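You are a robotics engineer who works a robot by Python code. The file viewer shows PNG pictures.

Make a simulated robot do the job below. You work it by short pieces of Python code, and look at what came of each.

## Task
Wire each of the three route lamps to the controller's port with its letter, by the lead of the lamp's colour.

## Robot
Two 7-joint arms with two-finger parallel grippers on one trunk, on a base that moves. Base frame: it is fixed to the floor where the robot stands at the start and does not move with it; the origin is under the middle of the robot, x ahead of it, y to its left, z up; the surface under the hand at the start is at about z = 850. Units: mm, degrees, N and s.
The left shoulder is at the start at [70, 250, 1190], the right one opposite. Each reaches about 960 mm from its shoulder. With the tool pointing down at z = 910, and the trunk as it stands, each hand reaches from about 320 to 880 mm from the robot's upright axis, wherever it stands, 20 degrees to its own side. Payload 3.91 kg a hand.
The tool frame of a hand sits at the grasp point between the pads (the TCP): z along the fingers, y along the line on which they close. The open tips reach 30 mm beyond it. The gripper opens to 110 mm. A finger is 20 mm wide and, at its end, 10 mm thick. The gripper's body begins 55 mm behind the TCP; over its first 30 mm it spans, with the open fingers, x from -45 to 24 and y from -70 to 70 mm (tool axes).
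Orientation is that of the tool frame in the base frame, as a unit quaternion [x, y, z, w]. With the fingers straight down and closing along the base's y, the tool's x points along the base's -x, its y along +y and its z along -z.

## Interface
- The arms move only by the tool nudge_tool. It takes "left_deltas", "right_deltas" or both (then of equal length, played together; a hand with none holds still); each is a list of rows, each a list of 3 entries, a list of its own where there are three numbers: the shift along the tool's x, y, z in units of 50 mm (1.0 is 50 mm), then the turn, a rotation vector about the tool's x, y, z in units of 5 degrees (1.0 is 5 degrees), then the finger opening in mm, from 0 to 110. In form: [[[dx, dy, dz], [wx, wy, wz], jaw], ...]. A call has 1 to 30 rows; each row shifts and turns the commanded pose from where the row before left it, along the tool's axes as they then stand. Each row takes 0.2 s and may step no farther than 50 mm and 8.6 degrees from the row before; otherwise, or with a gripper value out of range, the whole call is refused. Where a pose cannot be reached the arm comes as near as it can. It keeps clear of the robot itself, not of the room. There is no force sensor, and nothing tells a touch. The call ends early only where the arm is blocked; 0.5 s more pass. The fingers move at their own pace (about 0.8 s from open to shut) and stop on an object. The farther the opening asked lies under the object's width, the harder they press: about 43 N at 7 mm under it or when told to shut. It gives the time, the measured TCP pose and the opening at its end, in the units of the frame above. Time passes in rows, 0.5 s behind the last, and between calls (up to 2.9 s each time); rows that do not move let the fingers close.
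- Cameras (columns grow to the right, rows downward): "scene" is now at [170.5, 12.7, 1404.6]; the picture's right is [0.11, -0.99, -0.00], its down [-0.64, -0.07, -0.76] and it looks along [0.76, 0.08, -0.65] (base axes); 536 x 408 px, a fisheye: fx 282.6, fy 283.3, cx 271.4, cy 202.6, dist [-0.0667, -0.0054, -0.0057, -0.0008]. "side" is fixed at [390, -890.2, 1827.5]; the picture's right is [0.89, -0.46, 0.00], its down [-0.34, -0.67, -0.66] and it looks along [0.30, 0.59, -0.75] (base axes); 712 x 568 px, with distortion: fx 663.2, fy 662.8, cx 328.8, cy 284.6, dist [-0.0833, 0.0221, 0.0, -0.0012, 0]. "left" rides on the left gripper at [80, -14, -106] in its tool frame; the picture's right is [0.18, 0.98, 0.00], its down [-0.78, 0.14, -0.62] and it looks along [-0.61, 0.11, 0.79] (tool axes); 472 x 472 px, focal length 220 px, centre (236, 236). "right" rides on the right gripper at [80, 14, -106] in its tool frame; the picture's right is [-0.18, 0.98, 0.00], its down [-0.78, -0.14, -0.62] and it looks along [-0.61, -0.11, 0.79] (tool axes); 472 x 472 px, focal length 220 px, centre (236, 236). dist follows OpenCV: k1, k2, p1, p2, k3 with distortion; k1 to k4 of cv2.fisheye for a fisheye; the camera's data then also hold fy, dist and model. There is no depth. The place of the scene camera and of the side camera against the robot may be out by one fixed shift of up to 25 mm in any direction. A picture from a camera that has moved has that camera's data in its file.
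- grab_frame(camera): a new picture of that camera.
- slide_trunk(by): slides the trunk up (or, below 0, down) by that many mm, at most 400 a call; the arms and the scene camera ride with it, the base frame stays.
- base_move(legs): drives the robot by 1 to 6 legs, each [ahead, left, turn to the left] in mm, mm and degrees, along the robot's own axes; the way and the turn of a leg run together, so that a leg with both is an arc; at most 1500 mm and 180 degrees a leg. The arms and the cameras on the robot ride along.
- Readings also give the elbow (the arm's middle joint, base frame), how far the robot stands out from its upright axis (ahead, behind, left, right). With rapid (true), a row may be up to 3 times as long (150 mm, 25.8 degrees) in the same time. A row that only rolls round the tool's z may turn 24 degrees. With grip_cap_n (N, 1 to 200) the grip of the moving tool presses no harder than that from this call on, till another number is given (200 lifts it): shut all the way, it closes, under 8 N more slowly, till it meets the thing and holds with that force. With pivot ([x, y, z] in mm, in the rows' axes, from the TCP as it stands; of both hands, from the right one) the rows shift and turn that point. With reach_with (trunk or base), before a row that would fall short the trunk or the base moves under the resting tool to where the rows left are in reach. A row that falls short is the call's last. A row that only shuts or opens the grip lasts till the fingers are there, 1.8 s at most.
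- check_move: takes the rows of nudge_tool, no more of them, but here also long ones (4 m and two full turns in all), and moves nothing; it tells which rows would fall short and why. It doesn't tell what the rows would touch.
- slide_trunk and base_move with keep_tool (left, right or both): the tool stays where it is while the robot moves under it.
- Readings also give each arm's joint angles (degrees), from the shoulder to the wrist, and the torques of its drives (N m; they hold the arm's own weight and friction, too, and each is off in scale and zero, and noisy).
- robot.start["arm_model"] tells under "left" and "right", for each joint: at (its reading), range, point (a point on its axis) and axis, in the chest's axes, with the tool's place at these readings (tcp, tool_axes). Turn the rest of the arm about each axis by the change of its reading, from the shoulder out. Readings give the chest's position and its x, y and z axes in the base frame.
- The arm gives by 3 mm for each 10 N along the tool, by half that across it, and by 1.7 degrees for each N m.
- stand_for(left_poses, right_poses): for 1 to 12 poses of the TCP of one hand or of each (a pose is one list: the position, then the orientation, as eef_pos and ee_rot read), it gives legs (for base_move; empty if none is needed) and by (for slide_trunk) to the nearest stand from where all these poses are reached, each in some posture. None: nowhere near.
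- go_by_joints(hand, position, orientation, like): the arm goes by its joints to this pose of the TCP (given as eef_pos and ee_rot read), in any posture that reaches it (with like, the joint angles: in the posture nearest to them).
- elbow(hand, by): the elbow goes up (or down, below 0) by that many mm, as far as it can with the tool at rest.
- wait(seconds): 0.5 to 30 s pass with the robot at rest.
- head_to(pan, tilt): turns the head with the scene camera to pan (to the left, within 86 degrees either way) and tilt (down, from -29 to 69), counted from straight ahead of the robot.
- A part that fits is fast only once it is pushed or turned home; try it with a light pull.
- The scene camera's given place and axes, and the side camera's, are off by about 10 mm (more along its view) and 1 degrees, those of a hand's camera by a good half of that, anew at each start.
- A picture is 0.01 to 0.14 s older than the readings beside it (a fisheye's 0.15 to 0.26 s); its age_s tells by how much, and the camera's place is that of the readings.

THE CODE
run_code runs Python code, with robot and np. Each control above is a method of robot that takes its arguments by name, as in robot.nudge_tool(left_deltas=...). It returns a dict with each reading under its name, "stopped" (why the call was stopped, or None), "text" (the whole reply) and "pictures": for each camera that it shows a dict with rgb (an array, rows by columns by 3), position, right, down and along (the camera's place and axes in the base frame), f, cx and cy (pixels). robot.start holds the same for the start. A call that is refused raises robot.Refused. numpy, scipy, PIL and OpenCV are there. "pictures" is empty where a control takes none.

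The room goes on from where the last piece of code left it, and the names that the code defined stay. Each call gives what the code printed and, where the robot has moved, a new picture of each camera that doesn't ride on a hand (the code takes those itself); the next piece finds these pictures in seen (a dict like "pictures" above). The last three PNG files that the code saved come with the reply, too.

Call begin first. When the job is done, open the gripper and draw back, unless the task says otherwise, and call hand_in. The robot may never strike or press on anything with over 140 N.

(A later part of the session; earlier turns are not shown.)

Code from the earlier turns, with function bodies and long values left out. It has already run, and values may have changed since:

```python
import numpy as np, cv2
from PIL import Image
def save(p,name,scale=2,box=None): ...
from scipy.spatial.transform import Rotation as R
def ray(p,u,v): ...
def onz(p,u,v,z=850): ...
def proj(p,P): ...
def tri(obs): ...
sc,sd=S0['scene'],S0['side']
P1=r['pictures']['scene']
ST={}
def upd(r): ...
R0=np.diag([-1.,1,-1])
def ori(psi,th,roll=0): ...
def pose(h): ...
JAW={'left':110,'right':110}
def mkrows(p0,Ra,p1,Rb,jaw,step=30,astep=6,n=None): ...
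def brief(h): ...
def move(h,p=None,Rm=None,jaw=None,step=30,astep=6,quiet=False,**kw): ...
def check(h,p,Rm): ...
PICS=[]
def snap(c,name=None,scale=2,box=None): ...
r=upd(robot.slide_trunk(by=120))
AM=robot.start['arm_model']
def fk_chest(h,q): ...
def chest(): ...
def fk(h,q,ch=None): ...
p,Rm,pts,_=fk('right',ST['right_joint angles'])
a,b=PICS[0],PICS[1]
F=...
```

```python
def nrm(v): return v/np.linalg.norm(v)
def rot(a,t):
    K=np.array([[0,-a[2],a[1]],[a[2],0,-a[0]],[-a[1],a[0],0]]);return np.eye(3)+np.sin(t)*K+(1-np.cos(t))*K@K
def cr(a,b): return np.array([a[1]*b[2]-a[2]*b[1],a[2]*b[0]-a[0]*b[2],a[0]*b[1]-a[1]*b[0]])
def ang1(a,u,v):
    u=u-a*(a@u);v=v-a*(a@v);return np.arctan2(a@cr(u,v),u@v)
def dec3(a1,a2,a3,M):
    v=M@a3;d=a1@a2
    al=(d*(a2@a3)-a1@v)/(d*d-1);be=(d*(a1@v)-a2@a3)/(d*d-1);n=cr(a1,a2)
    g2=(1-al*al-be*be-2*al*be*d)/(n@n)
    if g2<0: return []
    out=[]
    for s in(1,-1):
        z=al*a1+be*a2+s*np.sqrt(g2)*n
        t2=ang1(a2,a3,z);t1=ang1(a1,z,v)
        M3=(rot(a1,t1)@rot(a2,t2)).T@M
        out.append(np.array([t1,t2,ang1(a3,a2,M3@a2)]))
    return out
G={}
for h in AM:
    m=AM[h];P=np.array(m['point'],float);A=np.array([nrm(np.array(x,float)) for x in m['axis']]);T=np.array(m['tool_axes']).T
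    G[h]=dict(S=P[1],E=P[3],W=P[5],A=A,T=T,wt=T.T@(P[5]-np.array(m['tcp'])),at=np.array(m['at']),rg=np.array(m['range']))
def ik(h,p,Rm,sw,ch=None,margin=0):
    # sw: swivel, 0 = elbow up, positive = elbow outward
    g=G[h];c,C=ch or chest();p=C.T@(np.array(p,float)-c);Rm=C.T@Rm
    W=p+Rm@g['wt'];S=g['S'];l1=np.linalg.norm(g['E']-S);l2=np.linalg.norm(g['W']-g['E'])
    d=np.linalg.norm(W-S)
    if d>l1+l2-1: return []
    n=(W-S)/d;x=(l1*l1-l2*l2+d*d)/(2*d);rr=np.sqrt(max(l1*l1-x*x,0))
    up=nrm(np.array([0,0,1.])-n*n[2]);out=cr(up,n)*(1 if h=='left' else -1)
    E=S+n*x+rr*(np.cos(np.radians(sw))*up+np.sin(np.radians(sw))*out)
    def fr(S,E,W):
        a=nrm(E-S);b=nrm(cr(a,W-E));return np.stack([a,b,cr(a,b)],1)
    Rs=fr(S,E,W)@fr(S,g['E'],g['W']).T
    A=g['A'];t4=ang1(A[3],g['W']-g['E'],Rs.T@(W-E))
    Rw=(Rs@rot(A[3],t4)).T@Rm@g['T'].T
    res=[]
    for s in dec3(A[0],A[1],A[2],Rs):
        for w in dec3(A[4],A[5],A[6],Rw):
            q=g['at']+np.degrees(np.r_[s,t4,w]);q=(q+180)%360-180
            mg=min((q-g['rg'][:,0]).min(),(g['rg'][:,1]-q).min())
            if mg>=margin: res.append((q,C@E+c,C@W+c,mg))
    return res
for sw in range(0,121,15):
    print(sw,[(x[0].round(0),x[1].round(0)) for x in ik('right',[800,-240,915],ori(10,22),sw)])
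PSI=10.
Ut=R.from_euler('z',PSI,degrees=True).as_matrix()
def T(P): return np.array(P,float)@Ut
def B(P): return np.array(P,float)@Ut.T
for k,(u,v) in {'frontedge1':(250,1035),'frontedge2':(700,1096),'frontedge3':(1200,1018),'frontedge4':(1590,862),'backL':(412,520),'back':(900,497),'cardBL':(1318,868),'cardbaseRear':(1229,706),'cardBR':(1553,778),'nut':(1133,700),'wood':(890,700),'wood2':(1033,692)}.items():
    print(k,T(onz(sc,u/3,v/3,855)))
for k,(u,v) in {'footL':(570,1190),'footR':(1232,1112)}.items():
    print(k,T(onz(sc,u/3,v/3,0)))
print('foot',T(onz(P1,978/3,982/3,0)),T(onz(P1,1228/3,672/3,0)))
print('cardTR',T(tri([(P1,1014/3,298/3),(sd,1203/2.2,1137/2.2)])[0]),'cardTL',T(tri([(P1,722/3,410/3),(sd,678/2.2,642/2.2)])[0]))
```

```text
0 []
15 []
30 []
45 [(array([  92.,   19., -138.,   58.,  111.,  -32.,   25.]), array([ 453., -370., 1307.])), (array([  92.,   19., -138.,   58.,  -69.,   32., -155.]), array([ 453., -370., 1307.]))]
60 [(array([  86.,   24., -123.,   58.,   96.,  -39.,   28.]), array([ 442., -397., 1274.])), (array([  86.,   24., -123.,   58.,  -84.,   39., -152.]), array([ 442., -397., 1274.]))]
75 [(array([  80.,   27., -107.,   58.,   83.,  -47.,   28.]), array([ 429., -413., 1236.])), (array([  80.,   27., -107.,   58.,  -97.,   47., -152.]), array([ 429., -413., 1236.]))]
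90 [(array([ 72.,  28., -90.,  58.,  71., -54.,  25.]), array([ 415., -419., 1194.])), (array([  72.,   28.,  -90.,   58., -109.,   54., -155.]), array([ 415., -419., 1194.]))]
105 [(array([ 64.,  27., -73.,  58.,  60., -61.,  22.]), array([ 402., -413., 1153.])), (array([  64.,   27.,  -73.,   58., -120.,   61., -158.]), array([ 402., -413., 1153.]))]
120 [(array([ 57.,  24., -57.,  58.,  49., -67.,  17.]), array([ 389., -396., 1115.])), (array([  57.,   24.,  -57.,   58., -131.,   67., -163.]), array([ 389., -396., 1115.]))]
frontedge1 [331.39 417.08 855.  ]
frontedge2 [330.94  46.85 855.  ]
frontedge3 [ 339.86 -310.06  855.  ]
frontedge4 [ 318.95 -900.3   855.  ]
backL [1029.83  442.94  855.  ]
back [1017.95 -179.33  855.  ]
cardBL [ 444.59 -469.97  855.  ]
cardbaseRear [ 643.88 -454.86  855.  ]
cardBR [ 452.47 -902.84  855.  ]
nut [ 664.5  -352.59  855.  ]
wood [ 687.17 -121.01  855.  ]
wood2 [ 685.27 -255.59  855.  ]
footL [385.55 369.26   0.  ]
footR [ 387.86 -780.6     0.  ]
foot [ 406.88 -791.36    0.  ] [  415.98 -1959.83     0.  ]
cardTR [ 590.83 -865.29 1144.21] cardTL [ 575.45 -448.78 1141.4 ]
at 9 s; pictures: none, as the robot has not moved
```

```python
def quat(Rm): return [float(x) for x in R.from_matrix(Rm).as_quat()]
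move('right',[600,-250,1290],ori(10,20))
for sw in (60,75,90): print(sw,[(x[0].round(0),x[1].round(0)) for x in ik('right',[600,-250,1290],ori(10,20),sw)])
like=[x for x in ik('right',[600,-250,1290],ori(10,20),75) if x[0][5]<0][0][0]
try:
    r=upd(robot.go_by_joints(hand='right',position=[600,-250,1290],orientation=quat(ori(10,20)),like=[float(x) for x in like]));brief('right')
except robot.Refused as e: print(e)
```

```text
right t 10.8 p [ 600.4 -252.3 1289.1] z [ 0.34  0.07 -0.94] y [-0.17  0.98  0.01] w 110.2 elb [322.5, -552.0, 1376.2] q [103.5, 52.4, -82.9, 107.5, -91.0, 90.0, -134.6] stop None
   err [ 0.4 -2.3 -0.9] [0.32 0.03 0.08]
60 [(array([ 141.,   43., -134.,  107.,  110.,  -62.,   41.]), array([ 271., -511., 1538.])), (array([ 141.,   43., -134.,  107.,  -70.,   62., -139.]), array([ 271., -511., 1538.])), (array([-39., 137.,  46., 107., 110., -62.,  41.]), array([ 271., -511., 1538.])), (array([ -39.,  137.,   46.,  107.,  -70.,   62., -139.]), array([ 271., -511., 1538.]))]
75 [(array([ 127.,   49., -114.,  107.,  100.,  -74.,   44.]), array([ 294., -541., 1470.])), (array([ 127.,   49., -114.,  107.,  -80.,   74., -136.]), array([ 294., -541., 1470.])), (array([-53., 131.,  66., 107., 100., -74.,  44.]), array([ 294., -541., 1470.])), (array([ -53.,  131.,   66.,  107.,  -80.,   74., -136.]), array([ 294., -541., 1470.]))]
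90 [(array([109.,  52., -91., 107.,  91., -86.,  45.]), array([ 318., -552., 1397.])), (array([ 109.,   52.,  -91.,  107.,  -89.,   86., -135.]), array([ 318., -552., 1397.]))]
right t 15.9 p [ 599.6 -249.7 1290.7] z [ 0.33  0.06 -0.94] y [-0.17  0.98  0.  ] w 110.2 elb [295.6, -548.8, 1456.5] q [124.8, 50.5, -110.0, 107.4, 98.7, -76.5, 44.8] stop None
at 16 s; pictures: scene, side
```

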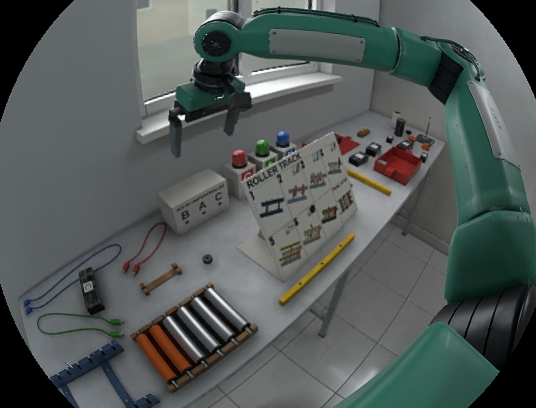

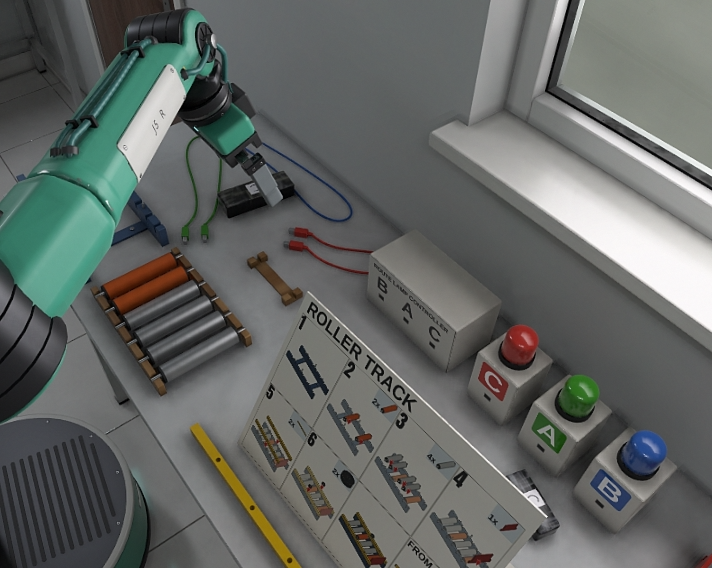

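```python
# card as a point cloud (table frame), a little generous
def cardpts():
    out=[]
    for s in np.linspace(0,1,43):
        top=np.array([576,-445,1122])*(1-s)+np.array([592,-868,1122])*s
        bot=np.array([425,-450,852])*(1-s)+np.array([441,-873,852])*s
        for t in np.linspace(0,1,16): out.append(top*t+bot*(1-t))
    return B(np.array(out))
CARD=cardpts()
def segd(P,a,b):
    d=b-a;t=np.clip((P-a)@d/(d@d),0,1);return np.linalg.norm(P-a-t[:,None]*d,axis=1).min()
def clear(h,p,Rm,E,W=None):
    p=np.array(p,float);E=np.array(E,float)
    if W is None: W=p-190*Rm[:,2]
    cam=p+Rm@np.array([80,14 if h=='right' else -14,-106.])
    Q=(CARD-p)@Rm
    body=np.linalg.norm(np.maximum(0,np.maximum(np.array([-45,-75,-115])-Q,Q-np.array([26,75,30]))),axis=1).min()
    return dict(fore=round(segd(CARD,W,E)-48),wrist=round(segd(CARD,W,p-100*Rm[:,2])-50),elb=round(np.linalg.norm(CARD-E,axis=1).min()-70),cam=round(np.linalg.norm(CARD-cam,axis=1).min()-32),body=round(body))
def cl(h):
    p,Rm=pose(h);c=clear(h,p,Rm,ST[h+'_elbow']);print('   clear',c);return c
move('right',[700,0,1150],ori(-15,20));cl('right')
a=snap('right','a.png',2.5,(0,0,472,300))
move('right',[770,0,1020],ori(-35,22));cl('right')
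b=snap('right','b.png',2.5,(0,0,472,300))
```

```text
right t 18.6 p [ 700.4    1.6 1148.5] z [ 0.33 -0.09 -0.94] y [ 0.26  0.97 -0.01] w 110.2 elb [452.2, -291.8, 1423.6] q [107.8, 8.8, -113.7, 78.4, 91.2, -71.1, 84.0] stop None
   err [ 0.4  1.6 -1.5] [-0.31 -0.06  0.12]
   clear {'fore': 287, 'wrist': 320, 'elb': 291, 'cam': 366, 'body': 268}
pic 2 right
right t 20.2 p [ 769.3   -0.6 1023. ] z [ 0.31 -0.21 -0.93] y [0.58 0.81 0.01] w 110.2 elb [468.0, -220.8, 1324.5] q [93.6, -1.8, -118.5, 53.4, 87.3, -69.2, 94.3] stop None
   err [-0.7 -0.6  3. ] [ 0.33 -0.13 -0.4 ]
   clear {'fore': 228, 'wrist': 321, 'elb': 223, 'cam': 386, 'body': 283}
pic 3 right
at 20 s; pictures: scene, side, a.png, b.png
```

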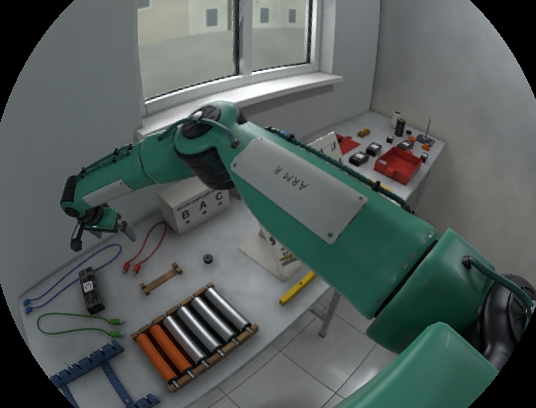

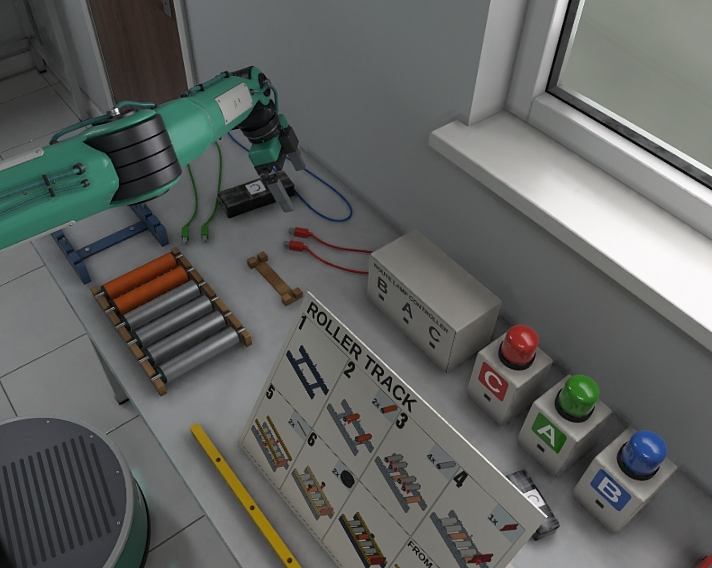

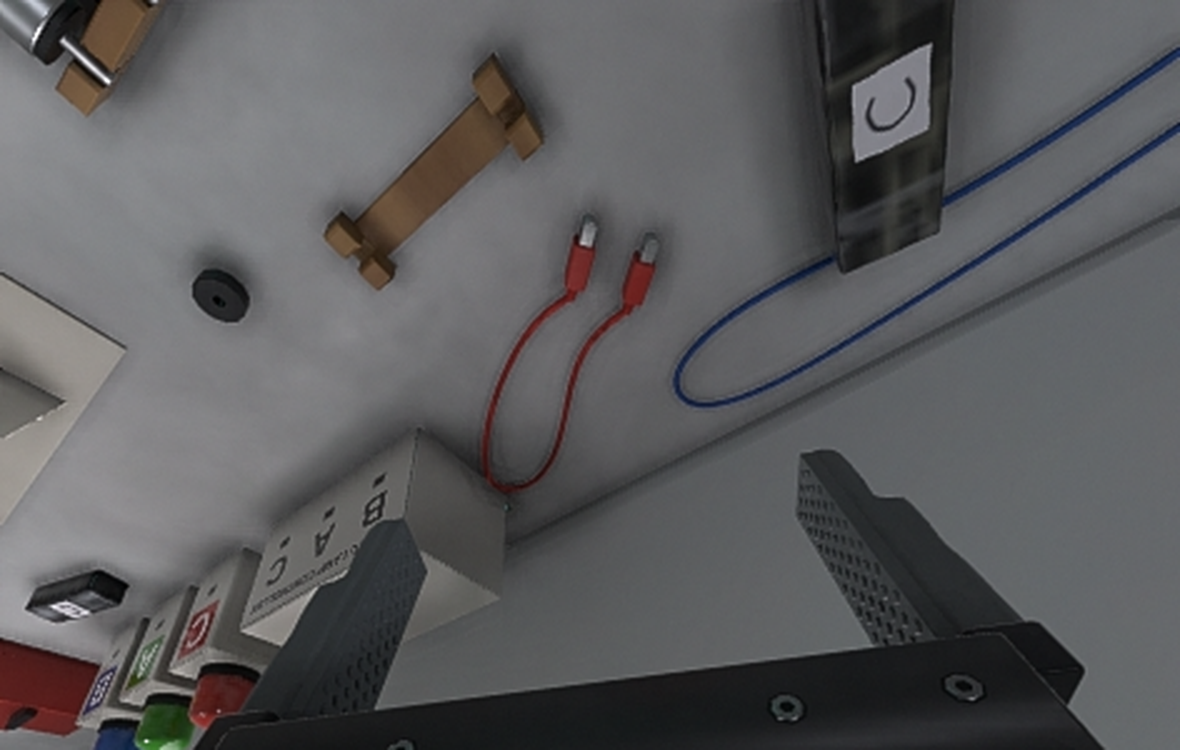

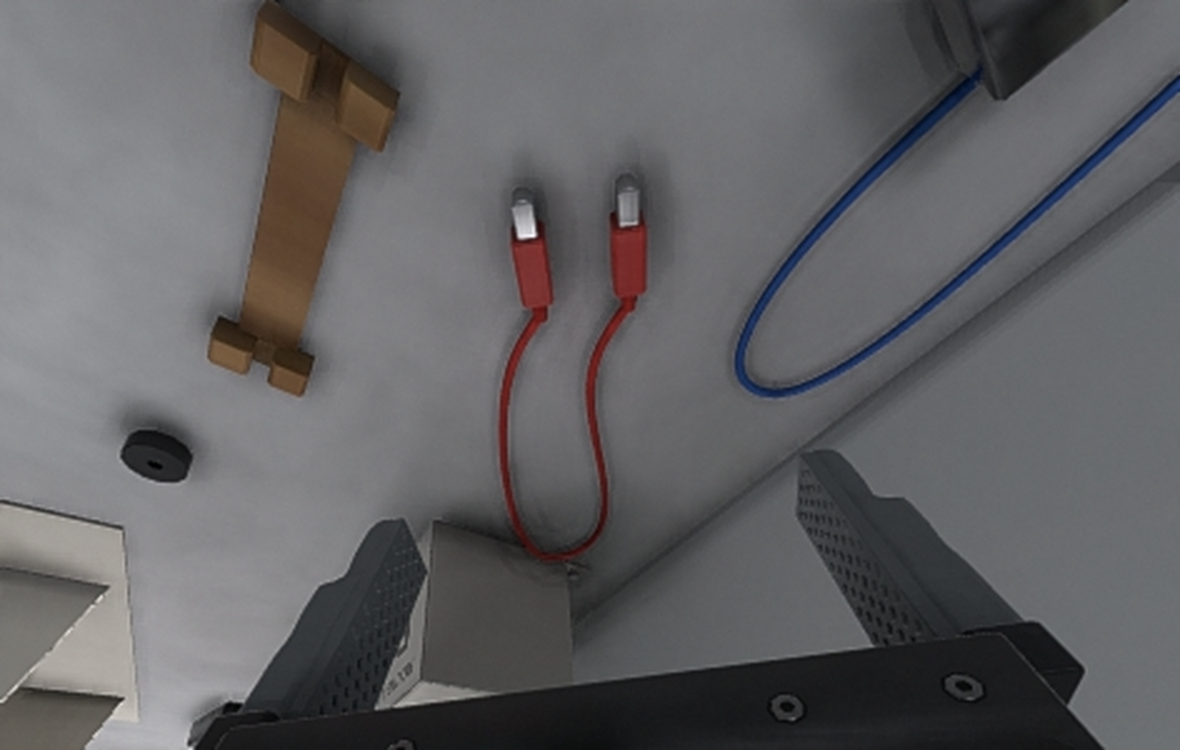

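```python
move('right',[800,-25,930],ori(-45,32));cl('right')
a=snap('right','a.png',2.5,(0,0,472,300))
save(a,'b.png',8,(170,60,320,200))
```

```text
right t 22.2 p [801.2 -24.9 928.4] z [ 0.38 -0.38 -0.85] y [ 0.7   0.71 -0.  ] w 110.2 elb [452.4, -163.5, 1236.2] q [80.5, -10.1, -121.9, 32.4, 76.3, -67.5, 99.5] stop None
   err [ 1.2  0.1 -1.6] [-0.21 -0.04  0.43]
   clear {'fore': 222, 'wrist': 336, 'elb': 214, 'cam': 408, 'body': 299}
pic 4 right
at 22 s; pictures: scene, side, a.png, b.png
```

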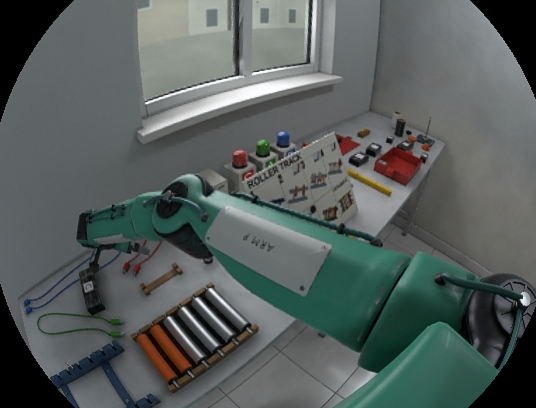

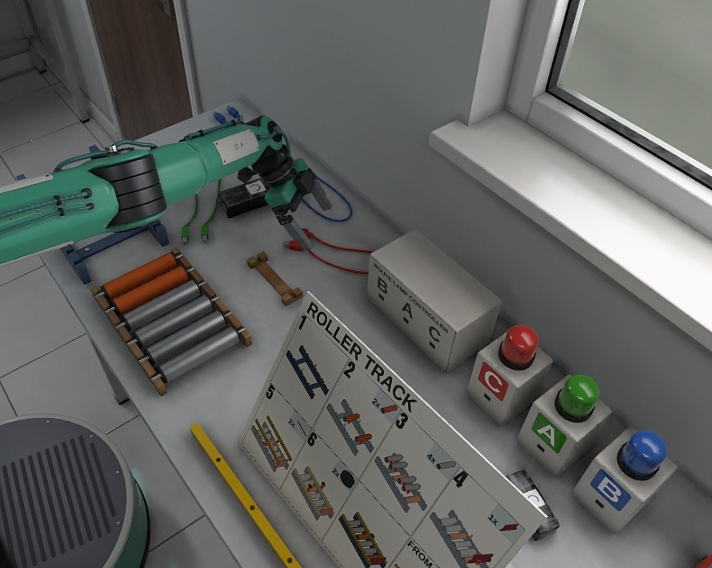

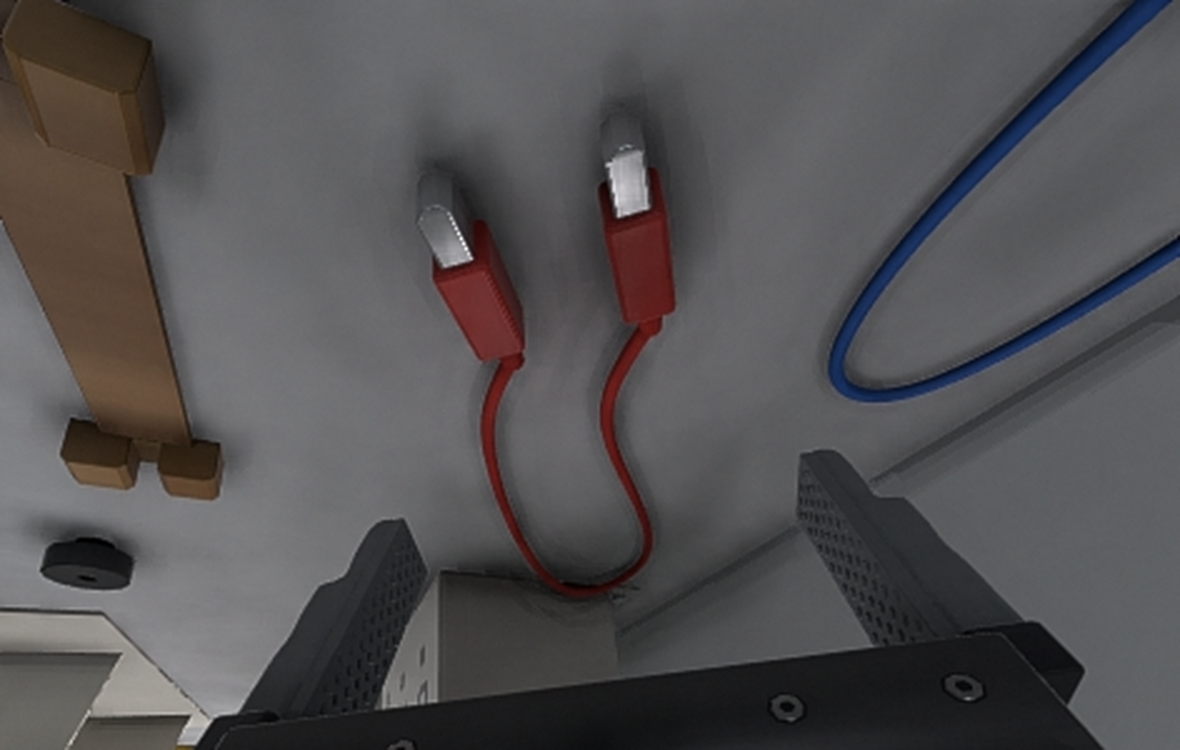

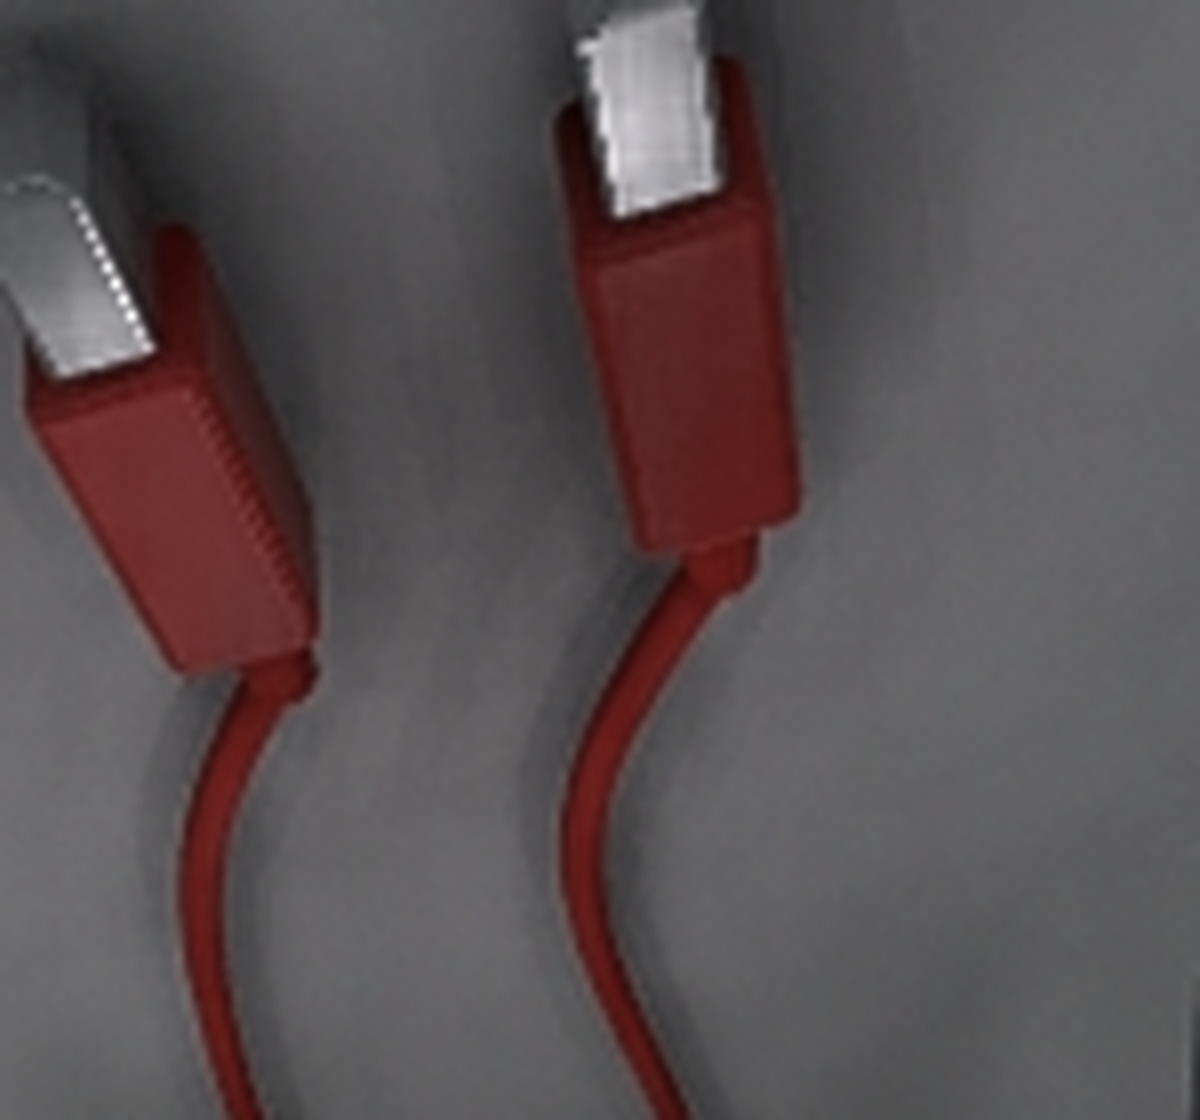

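```python
def zoom(p,name,box,scale=8,gamma=0.7,grid=10,marks=None,lines=None,stretch=True):
    from PIL import ImageDraw
    x0,y0,x1,y1=map(int,box);a=np.array(Image.fromarray(p['rgb']).crop((x0,y0,x1,y1))).astype(float)
    if stretch:
        lo,hi=np.percentile(a,0.1),np.percentile(a,99.7);a=np.clip((a-lo)/(hi-lo),0,1)
    else: a=a/255
    a=(a**gamma*255).astype(np.uint8)
    im=Image.fromarray(a).resize((int((x1-x0)*scale),int((y1-y0)*scale)),Image.BICUBIC);d=ImageDraw.Draw(im)
    f=lambda u,v:((u-x0+0.5)*scale,(v-y0+0.5)*scale)
    if grid:
        for u in range((x0//grid+1)*grid,x1,grid): X=f(u,0)[0];d.line([(X,0),(X,8)],fill=(255,255,0));d.text((X+2,8),str(u),fill=(255,255,0))
        for v in range((y0//grid+1)*grid,y1,grid): Y=f(0,v)[1];d.line([(0,Y),(8,Y)],fill=(255,255,0));d.text((10,Y-5),str(v),fill=(255,255,0))
    for m in (marks if marks is not None else []):
        X,Y=f(*m);d.ellipse([X-2,Y-2,X+2,Y+2],fill=(0,255,255))
    for l in (lines if lines is not None else []):
        d.line([f(*q) for q in l],fill=(0,255,255),width=1)
    im.save(name);return im
zoom(PICS[4],'a.png',(155,30,285,155),9)
move('right',[740,-130,1080],ori(0,30));cl('right')
b=snap('right','b.png',2.5,(0,0,472,300))
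for sw in (45,60,75):
    for x in ik('right',[760,-215,935],ori(-5,35),sw)[:1]: print(sw,x[0].round(),clear('right',[760,-215,935],ori(-5,35),x[1]))
```

```text
right t 24.3 p [ 740.5 -132.2 1080.2] z [ 0.5   0.   -0.87] y [-0.  1.  0.] w 110.2 elb [431.4, -403.5, 1389.2] q [103.5, 25.4, -120.1, 87.2, 73.4, -53.0, 71.7] stop None
   err [ 0.5 -2.2  0.2] [0.11 0.23 0.03]
   clear {'fore': 169, 'wrist': 166, 'elb': 277, 'cam': 190, 'body': 136}
pic 5 right
45 [  97.   21. -141.   78.   59.  -33.   93.] {'fore': 56, 'wrist': 86, 'elb': 231, 'cam': 140, 'body': 96}
60 [  90.   27. -126.   78.   54.  -41.   84.] {'fore': 47, 'wrist': 86, 'elb': 216, 'cam': 140, 'body': 96}
75 [  81.   32. -110.   78.   49.  -49.   75.] {'fore': 42, 'wrist': 86, 'elb': 207, 'cam': 140, 'body': 96}
at 24 s; pictures: scene, side, a.png, b.png
```

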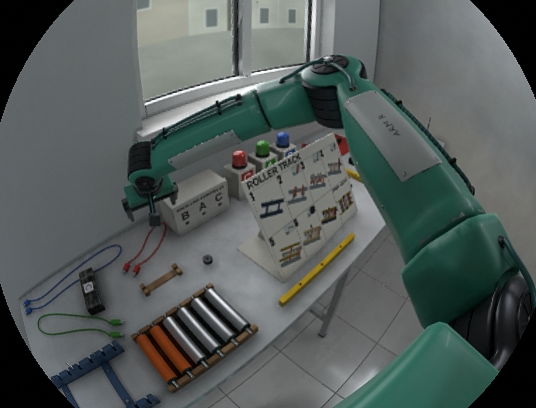

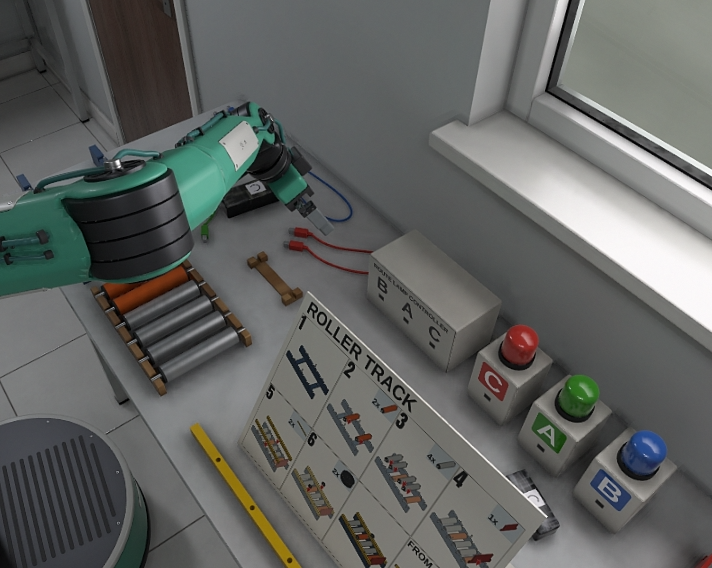

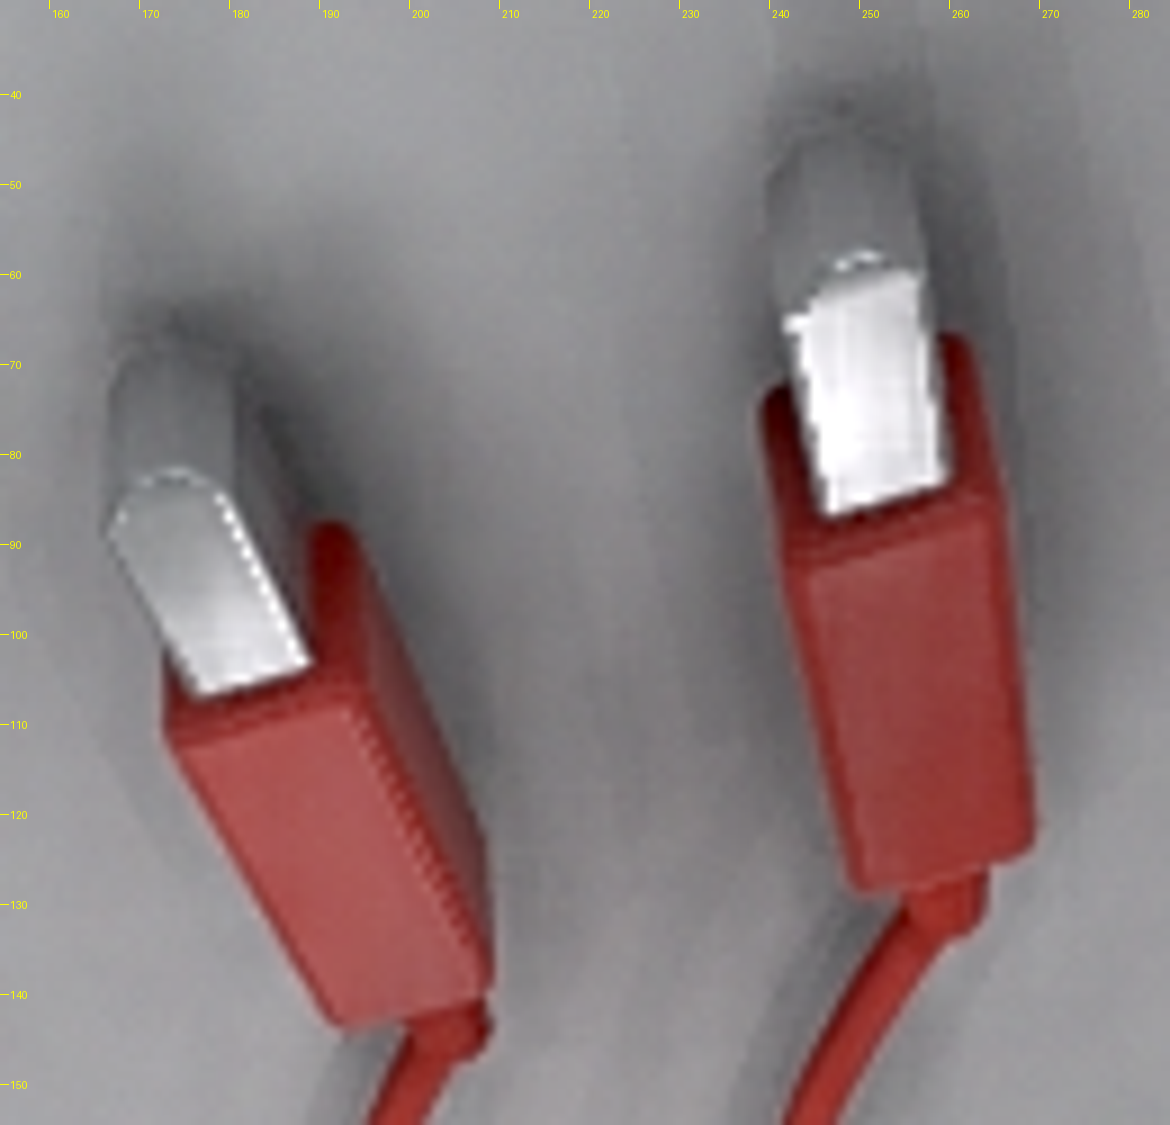

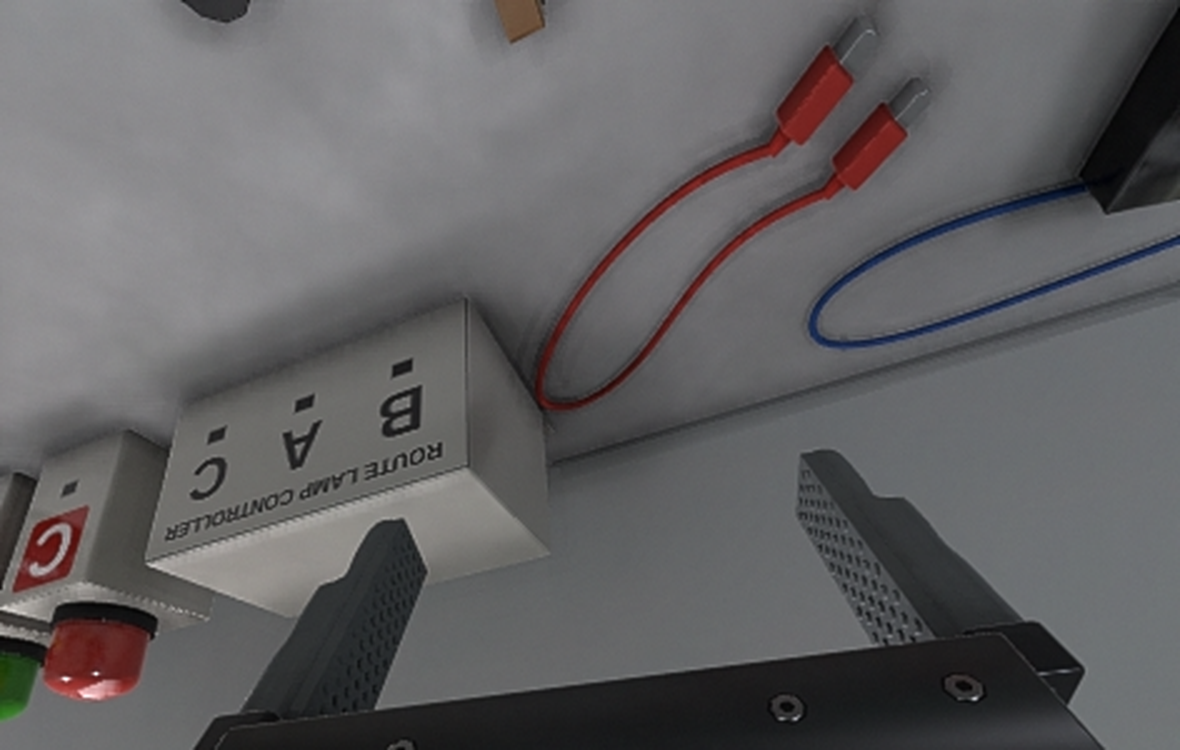

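```python
move('right',[755,-190,990],ori(-5,35));cl('right')
snap('right')
move('right',[775,-215,925],ori(-5,38),step=20);cl('right')
a=snap('right','a.png',2.5,(0,0,472,300))
uv=proj(a,[[840,-237,890],[851,-305,890]]);print(uv)
zoom(a,'b.png',(uv[1,0]-30,uv[0,1]-45,uv[0,0]+30,uv[1,1]+45),8)
```

```text
right t 25.6 p [ 755.6 -190.6  990.1] z [ 0.57 -0.05 -0.82] y [ 0.09  1.   -0.  ] w 110.2 elb [430.5, -419.6, 1337.6] q [95.0, 27.5, -124.4, 83.8, 56.8, -46.8, 84.2] stop None
   err [ 0.6 -0.6  0.1] [-0.16  0.06 -0.22]
   clear {'fore': 84, 'wrist': 108, 'elb': 243, 'cam': 152, 'body': 94}
pic 6 right
right t 27.3 p [ 774.3 -215.6  922.4] z [ 0.61 -0.05 -0.79] y [0.09 1.   0.01] w 110.2 elb [429.3, -423.1, 1276.8] q [86.9, 28.1, -122.1, 76.9, 47.6, -41.7, 85.8] stop None
   err [-0.7 -0.6 -2.6] [ 0.37 -0.12  0.04]
   clear {'fore': 40, 'wrist': 90, 'elb': 206, 'cam': 149, 'body': 110}
pic 7 right
[[224.   220.02]
 [165.28 234.69]]
at 27 s; pictures: scene, side, a.png, b.png
```

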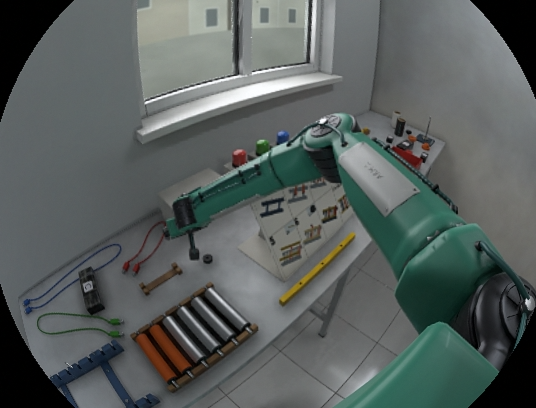

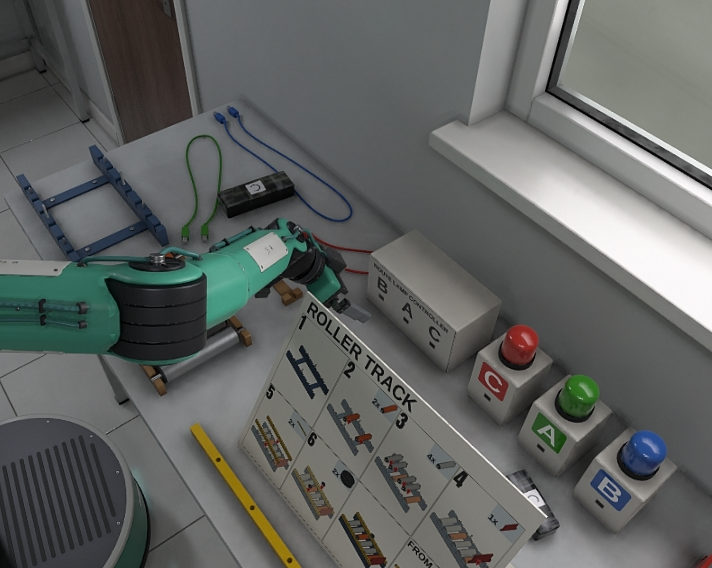

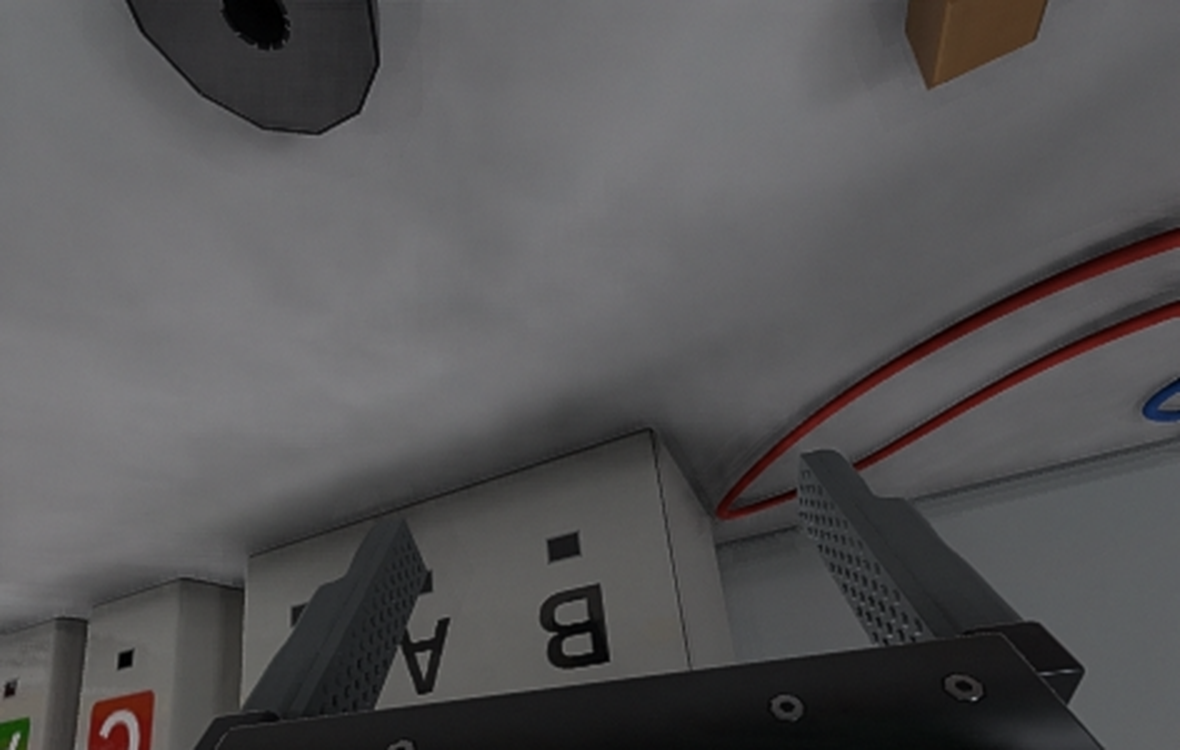

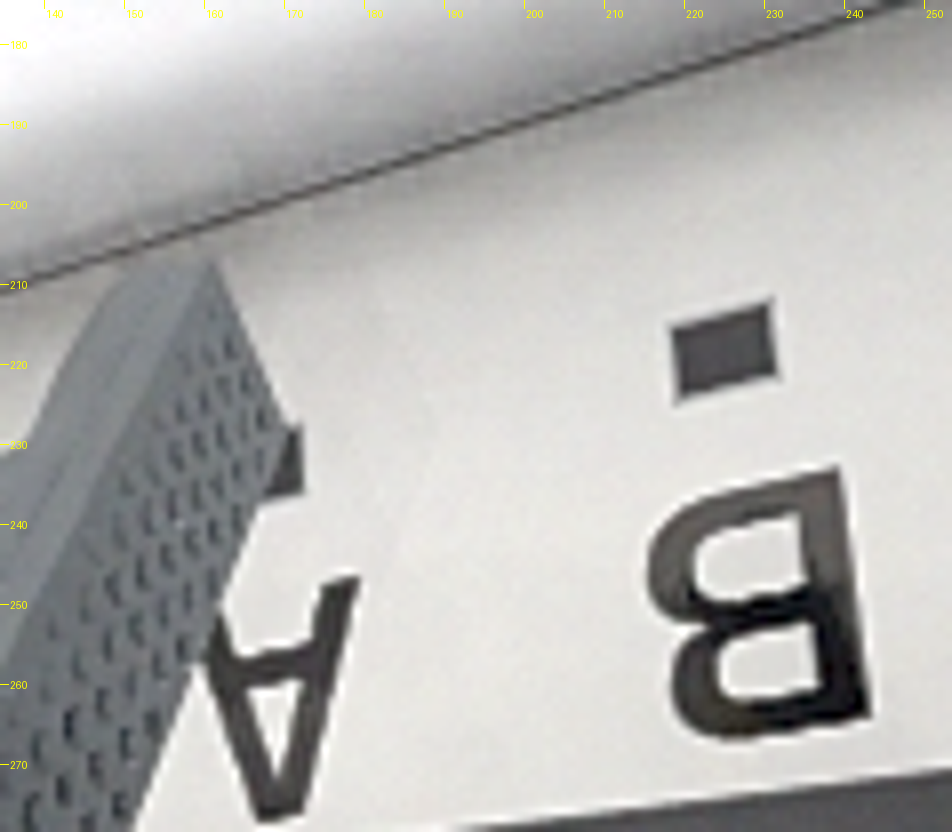

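```python
move('right',[720,-150,1020],ori(10,25));cl('right')
snap('right')
move('right',[620,-230,1250],ori(10,20));cl('right')
pl=[600,300,1280];Rl=ori(0,15)
s=ik('left',pl,Rl,75);print([x[0].round() for x in s])
like=[x for x in s if x[0][5]<0][0][0]
r=upd(robot.go_by_joints(hand='left',position=pl,orientation=quat(Rl),like=[float(x) for x in like]));brief('left')
move('left',[640,250,1120],ori(0,10))
a=snap('left','a.png',2.5,(0,0,472,300))
move('left',[620,170,1000],ori(-30,15))
a=snap('left','b.png',2.5,(0,0,472,300))
```

```text
right t 28.9 p [ 719.2 -147.9 1021.9] z [ 0.42  0.07 -0.9 ] y [-0.17  0.98 -0.01] w 110.2 elb [426.5, -426.4, 1352.2] q [98.9, 28.5, -120.2, 88.0, 75.4, -49.0, 58.8] stop None
   err [-0.8  2.1  1.9] [-0.27 -0.31 -0.19]
   clear {'fore': 120, 'wrist': 133, 'elb': 257, 'cam': 158, 'body': 106}
pic 8 right
right t 31.1 p [ 622.5 -232.4 1248.8] z [ 0.33  0.06 -0.94] y [-0.17  0.98  0.  ] w 110.2 elb [320.0, -532.0, 1451.8] q [121.2, 46.8, -112.8, 105.6, 95.9, -71.3, 46.6] stop None
   err [ 2.5 -2.4 -1.2] [-0.04  0.22  0.02]
   clear {'fore': 283, 'wrist': 199, 'elb': 417, 'cam': 228, 'body': 97}
[array([ 128.,   52., -118.,  104.,  102.,  -78.,   47.]), array([ 128.,   52., -118.,  104.,  -78.,   78., -133.]), array([-52., 128.,  62., 104., 102., -78.,  47.]), array([ -52.,  128.,   62.,  104.,  -78.,   78., -133.])]
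left t 37.0 p [ 599.8  299.5 1279.9] z [ 0.25 -0.   -0.97] y [0. 1. 0.] w 110.0 elb [281.8, 558.3, 1449.6] q [125.4, 53.2, -112.7, 104.5, 100.3, -81.1, 48.0] stop None
left t 38.8 p [ 639.9  250.2 1122. ] z [ 0.18 -0.   -0.98] y [ 0.  1. -0.] w 110.0 elb [356.0, 515.2, 1403.3] q [109.5, 43.9, -117.0, 99.1, 93.4, -68.4, 53.0] stop None
   err [-0.1  0.2  2. ] [-0.11 -0.33 -0.01]
pic 9 left
left t 40.4 p [620.9 170.4 999.1] z [ 0.22 -0.13 -0.97] y [ 0.5   0.87 -0.  ] w 110.0 elb [397.9, 478.0, 1341.5] q [98.0, 37.5, -119.5, 101.1, 81.6, -52.1, 37.2] stop None
   err [ 0.9  0.4 -0.9] [-0.04  0.03  0.18]
pic 10 left
at 40 s; pictures: scene, side, a.png, b.png
```

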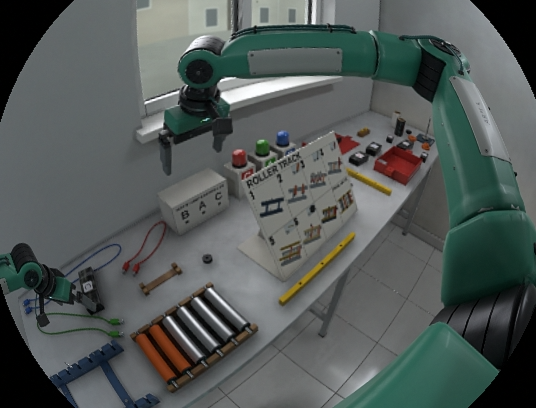

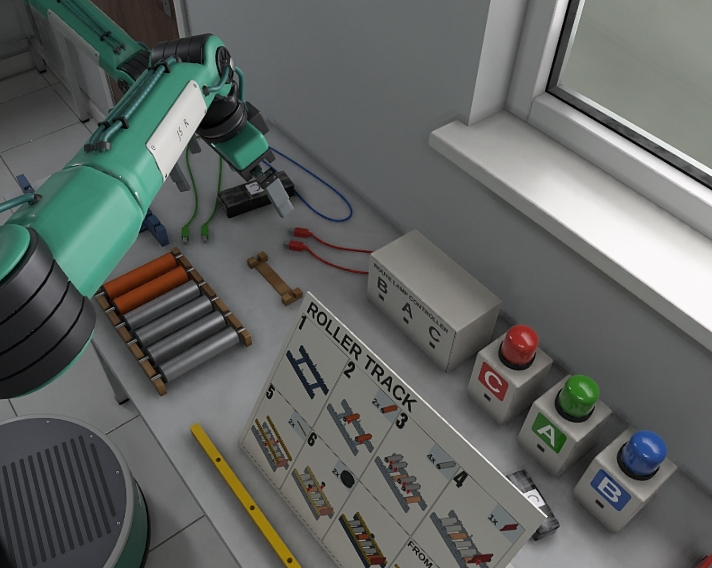

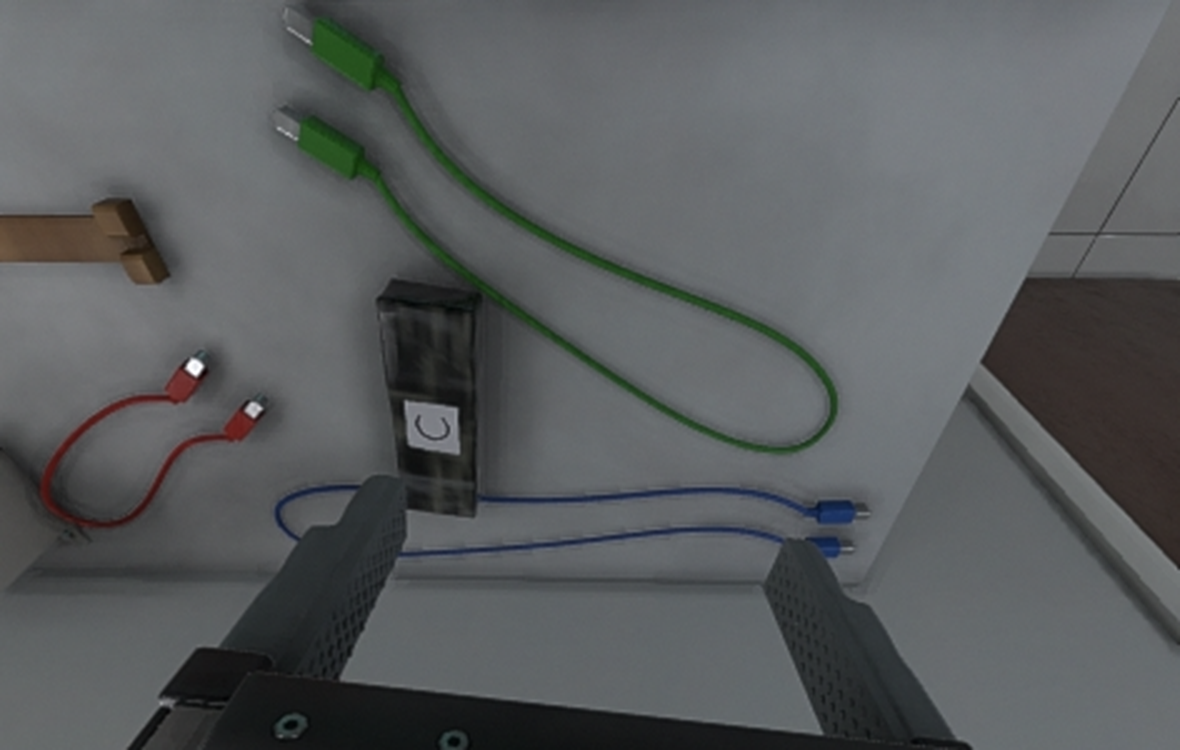

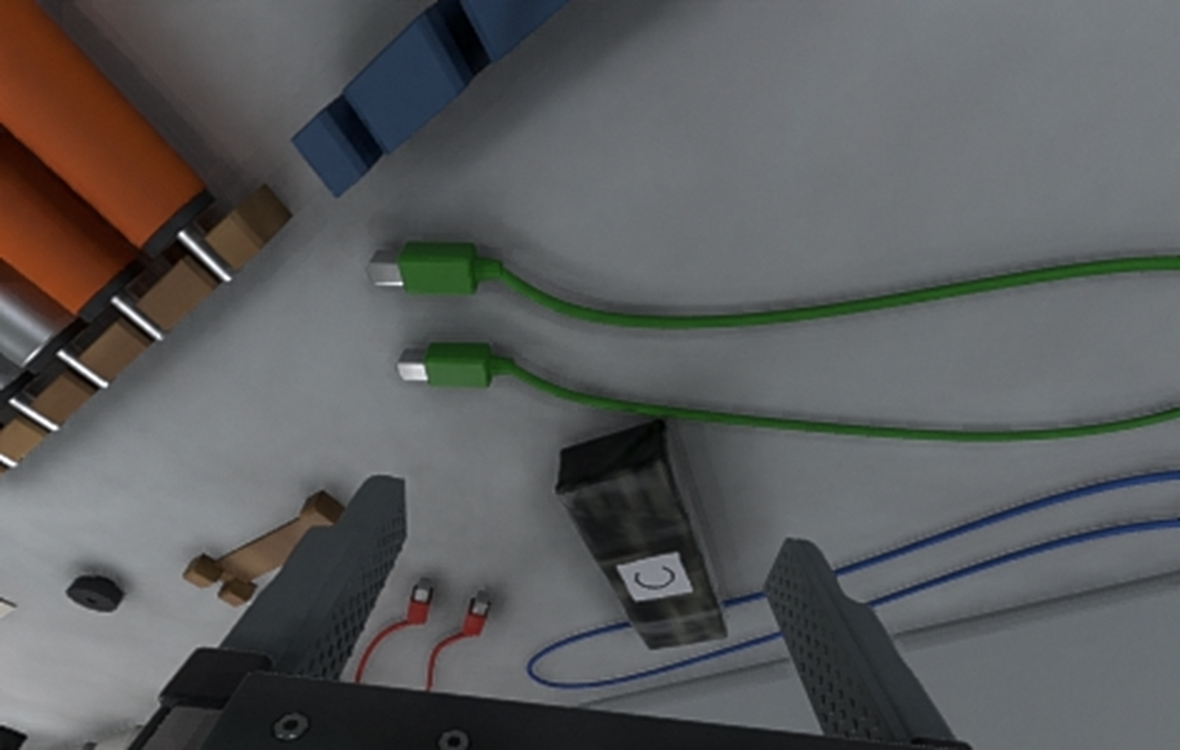

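```python
zoom(PICS[10],'a.png',(135,85,215,165),12)
move('left',[640,125,935],ori(-25,15),step=20)
a=snap('left')
move('left',[650,125,940],ori(-70,20),step=20)
move('left',[600,90,945],ori(-105,20),step=20)
b=snap('left')
for p,n in((a,'b.png'),(b,'c.png')):
    uv=proj(p,[[612,128,858]])[0];zoom(p,n,(uv[0]-65,uv[1]-65,uv[0]+65,uv[1]+65),8)
```

```text
left t 42.4 p [640.3 126.5 933.8] z [ 0.24 -0.11 -0.96] y [0.42 0.91 0.01] w 110.0 elb [429.0, 424.9, 1305.0] q [90.7, 28.4, -120.7, 92.0, 76.3, -48.5, 46.1] stop None
   err [ 0.3  1.5 -1.2] [ 0.18 -0.47 -0.14]
pic 11 left
left t 44.4 p [651.  125.5 940.4] z [ 0.11 -0.32 -0.94] y [ 0.94  0.34 -0.01] w 110.0 elb [415.4, 448.0, 1282.0] q [86.5, 32.1, -113.7, 86.0, 96.0, -45.4, -19.3] stop None
   err [1.  0.5 0.4] [0.15 0.51 0.09]
left t 46.0 p [600.4  87.3 944. ] z [-0.09 -0.33 -0.94] y [ 0.97 -0.26  0.  ] w 110.0 elb [421.6, 435.5, 1271.9] q [85.1, 30.2, -110.4, 88.3, 103.3, -53.8, -53.9] stop None
   err [ 0.4 -2.7 -1. ] [-0.07 -0.16  0.  ]
pic 12 left
at 46 s; pictures: scene, side, a.png, b.png, c.png
```

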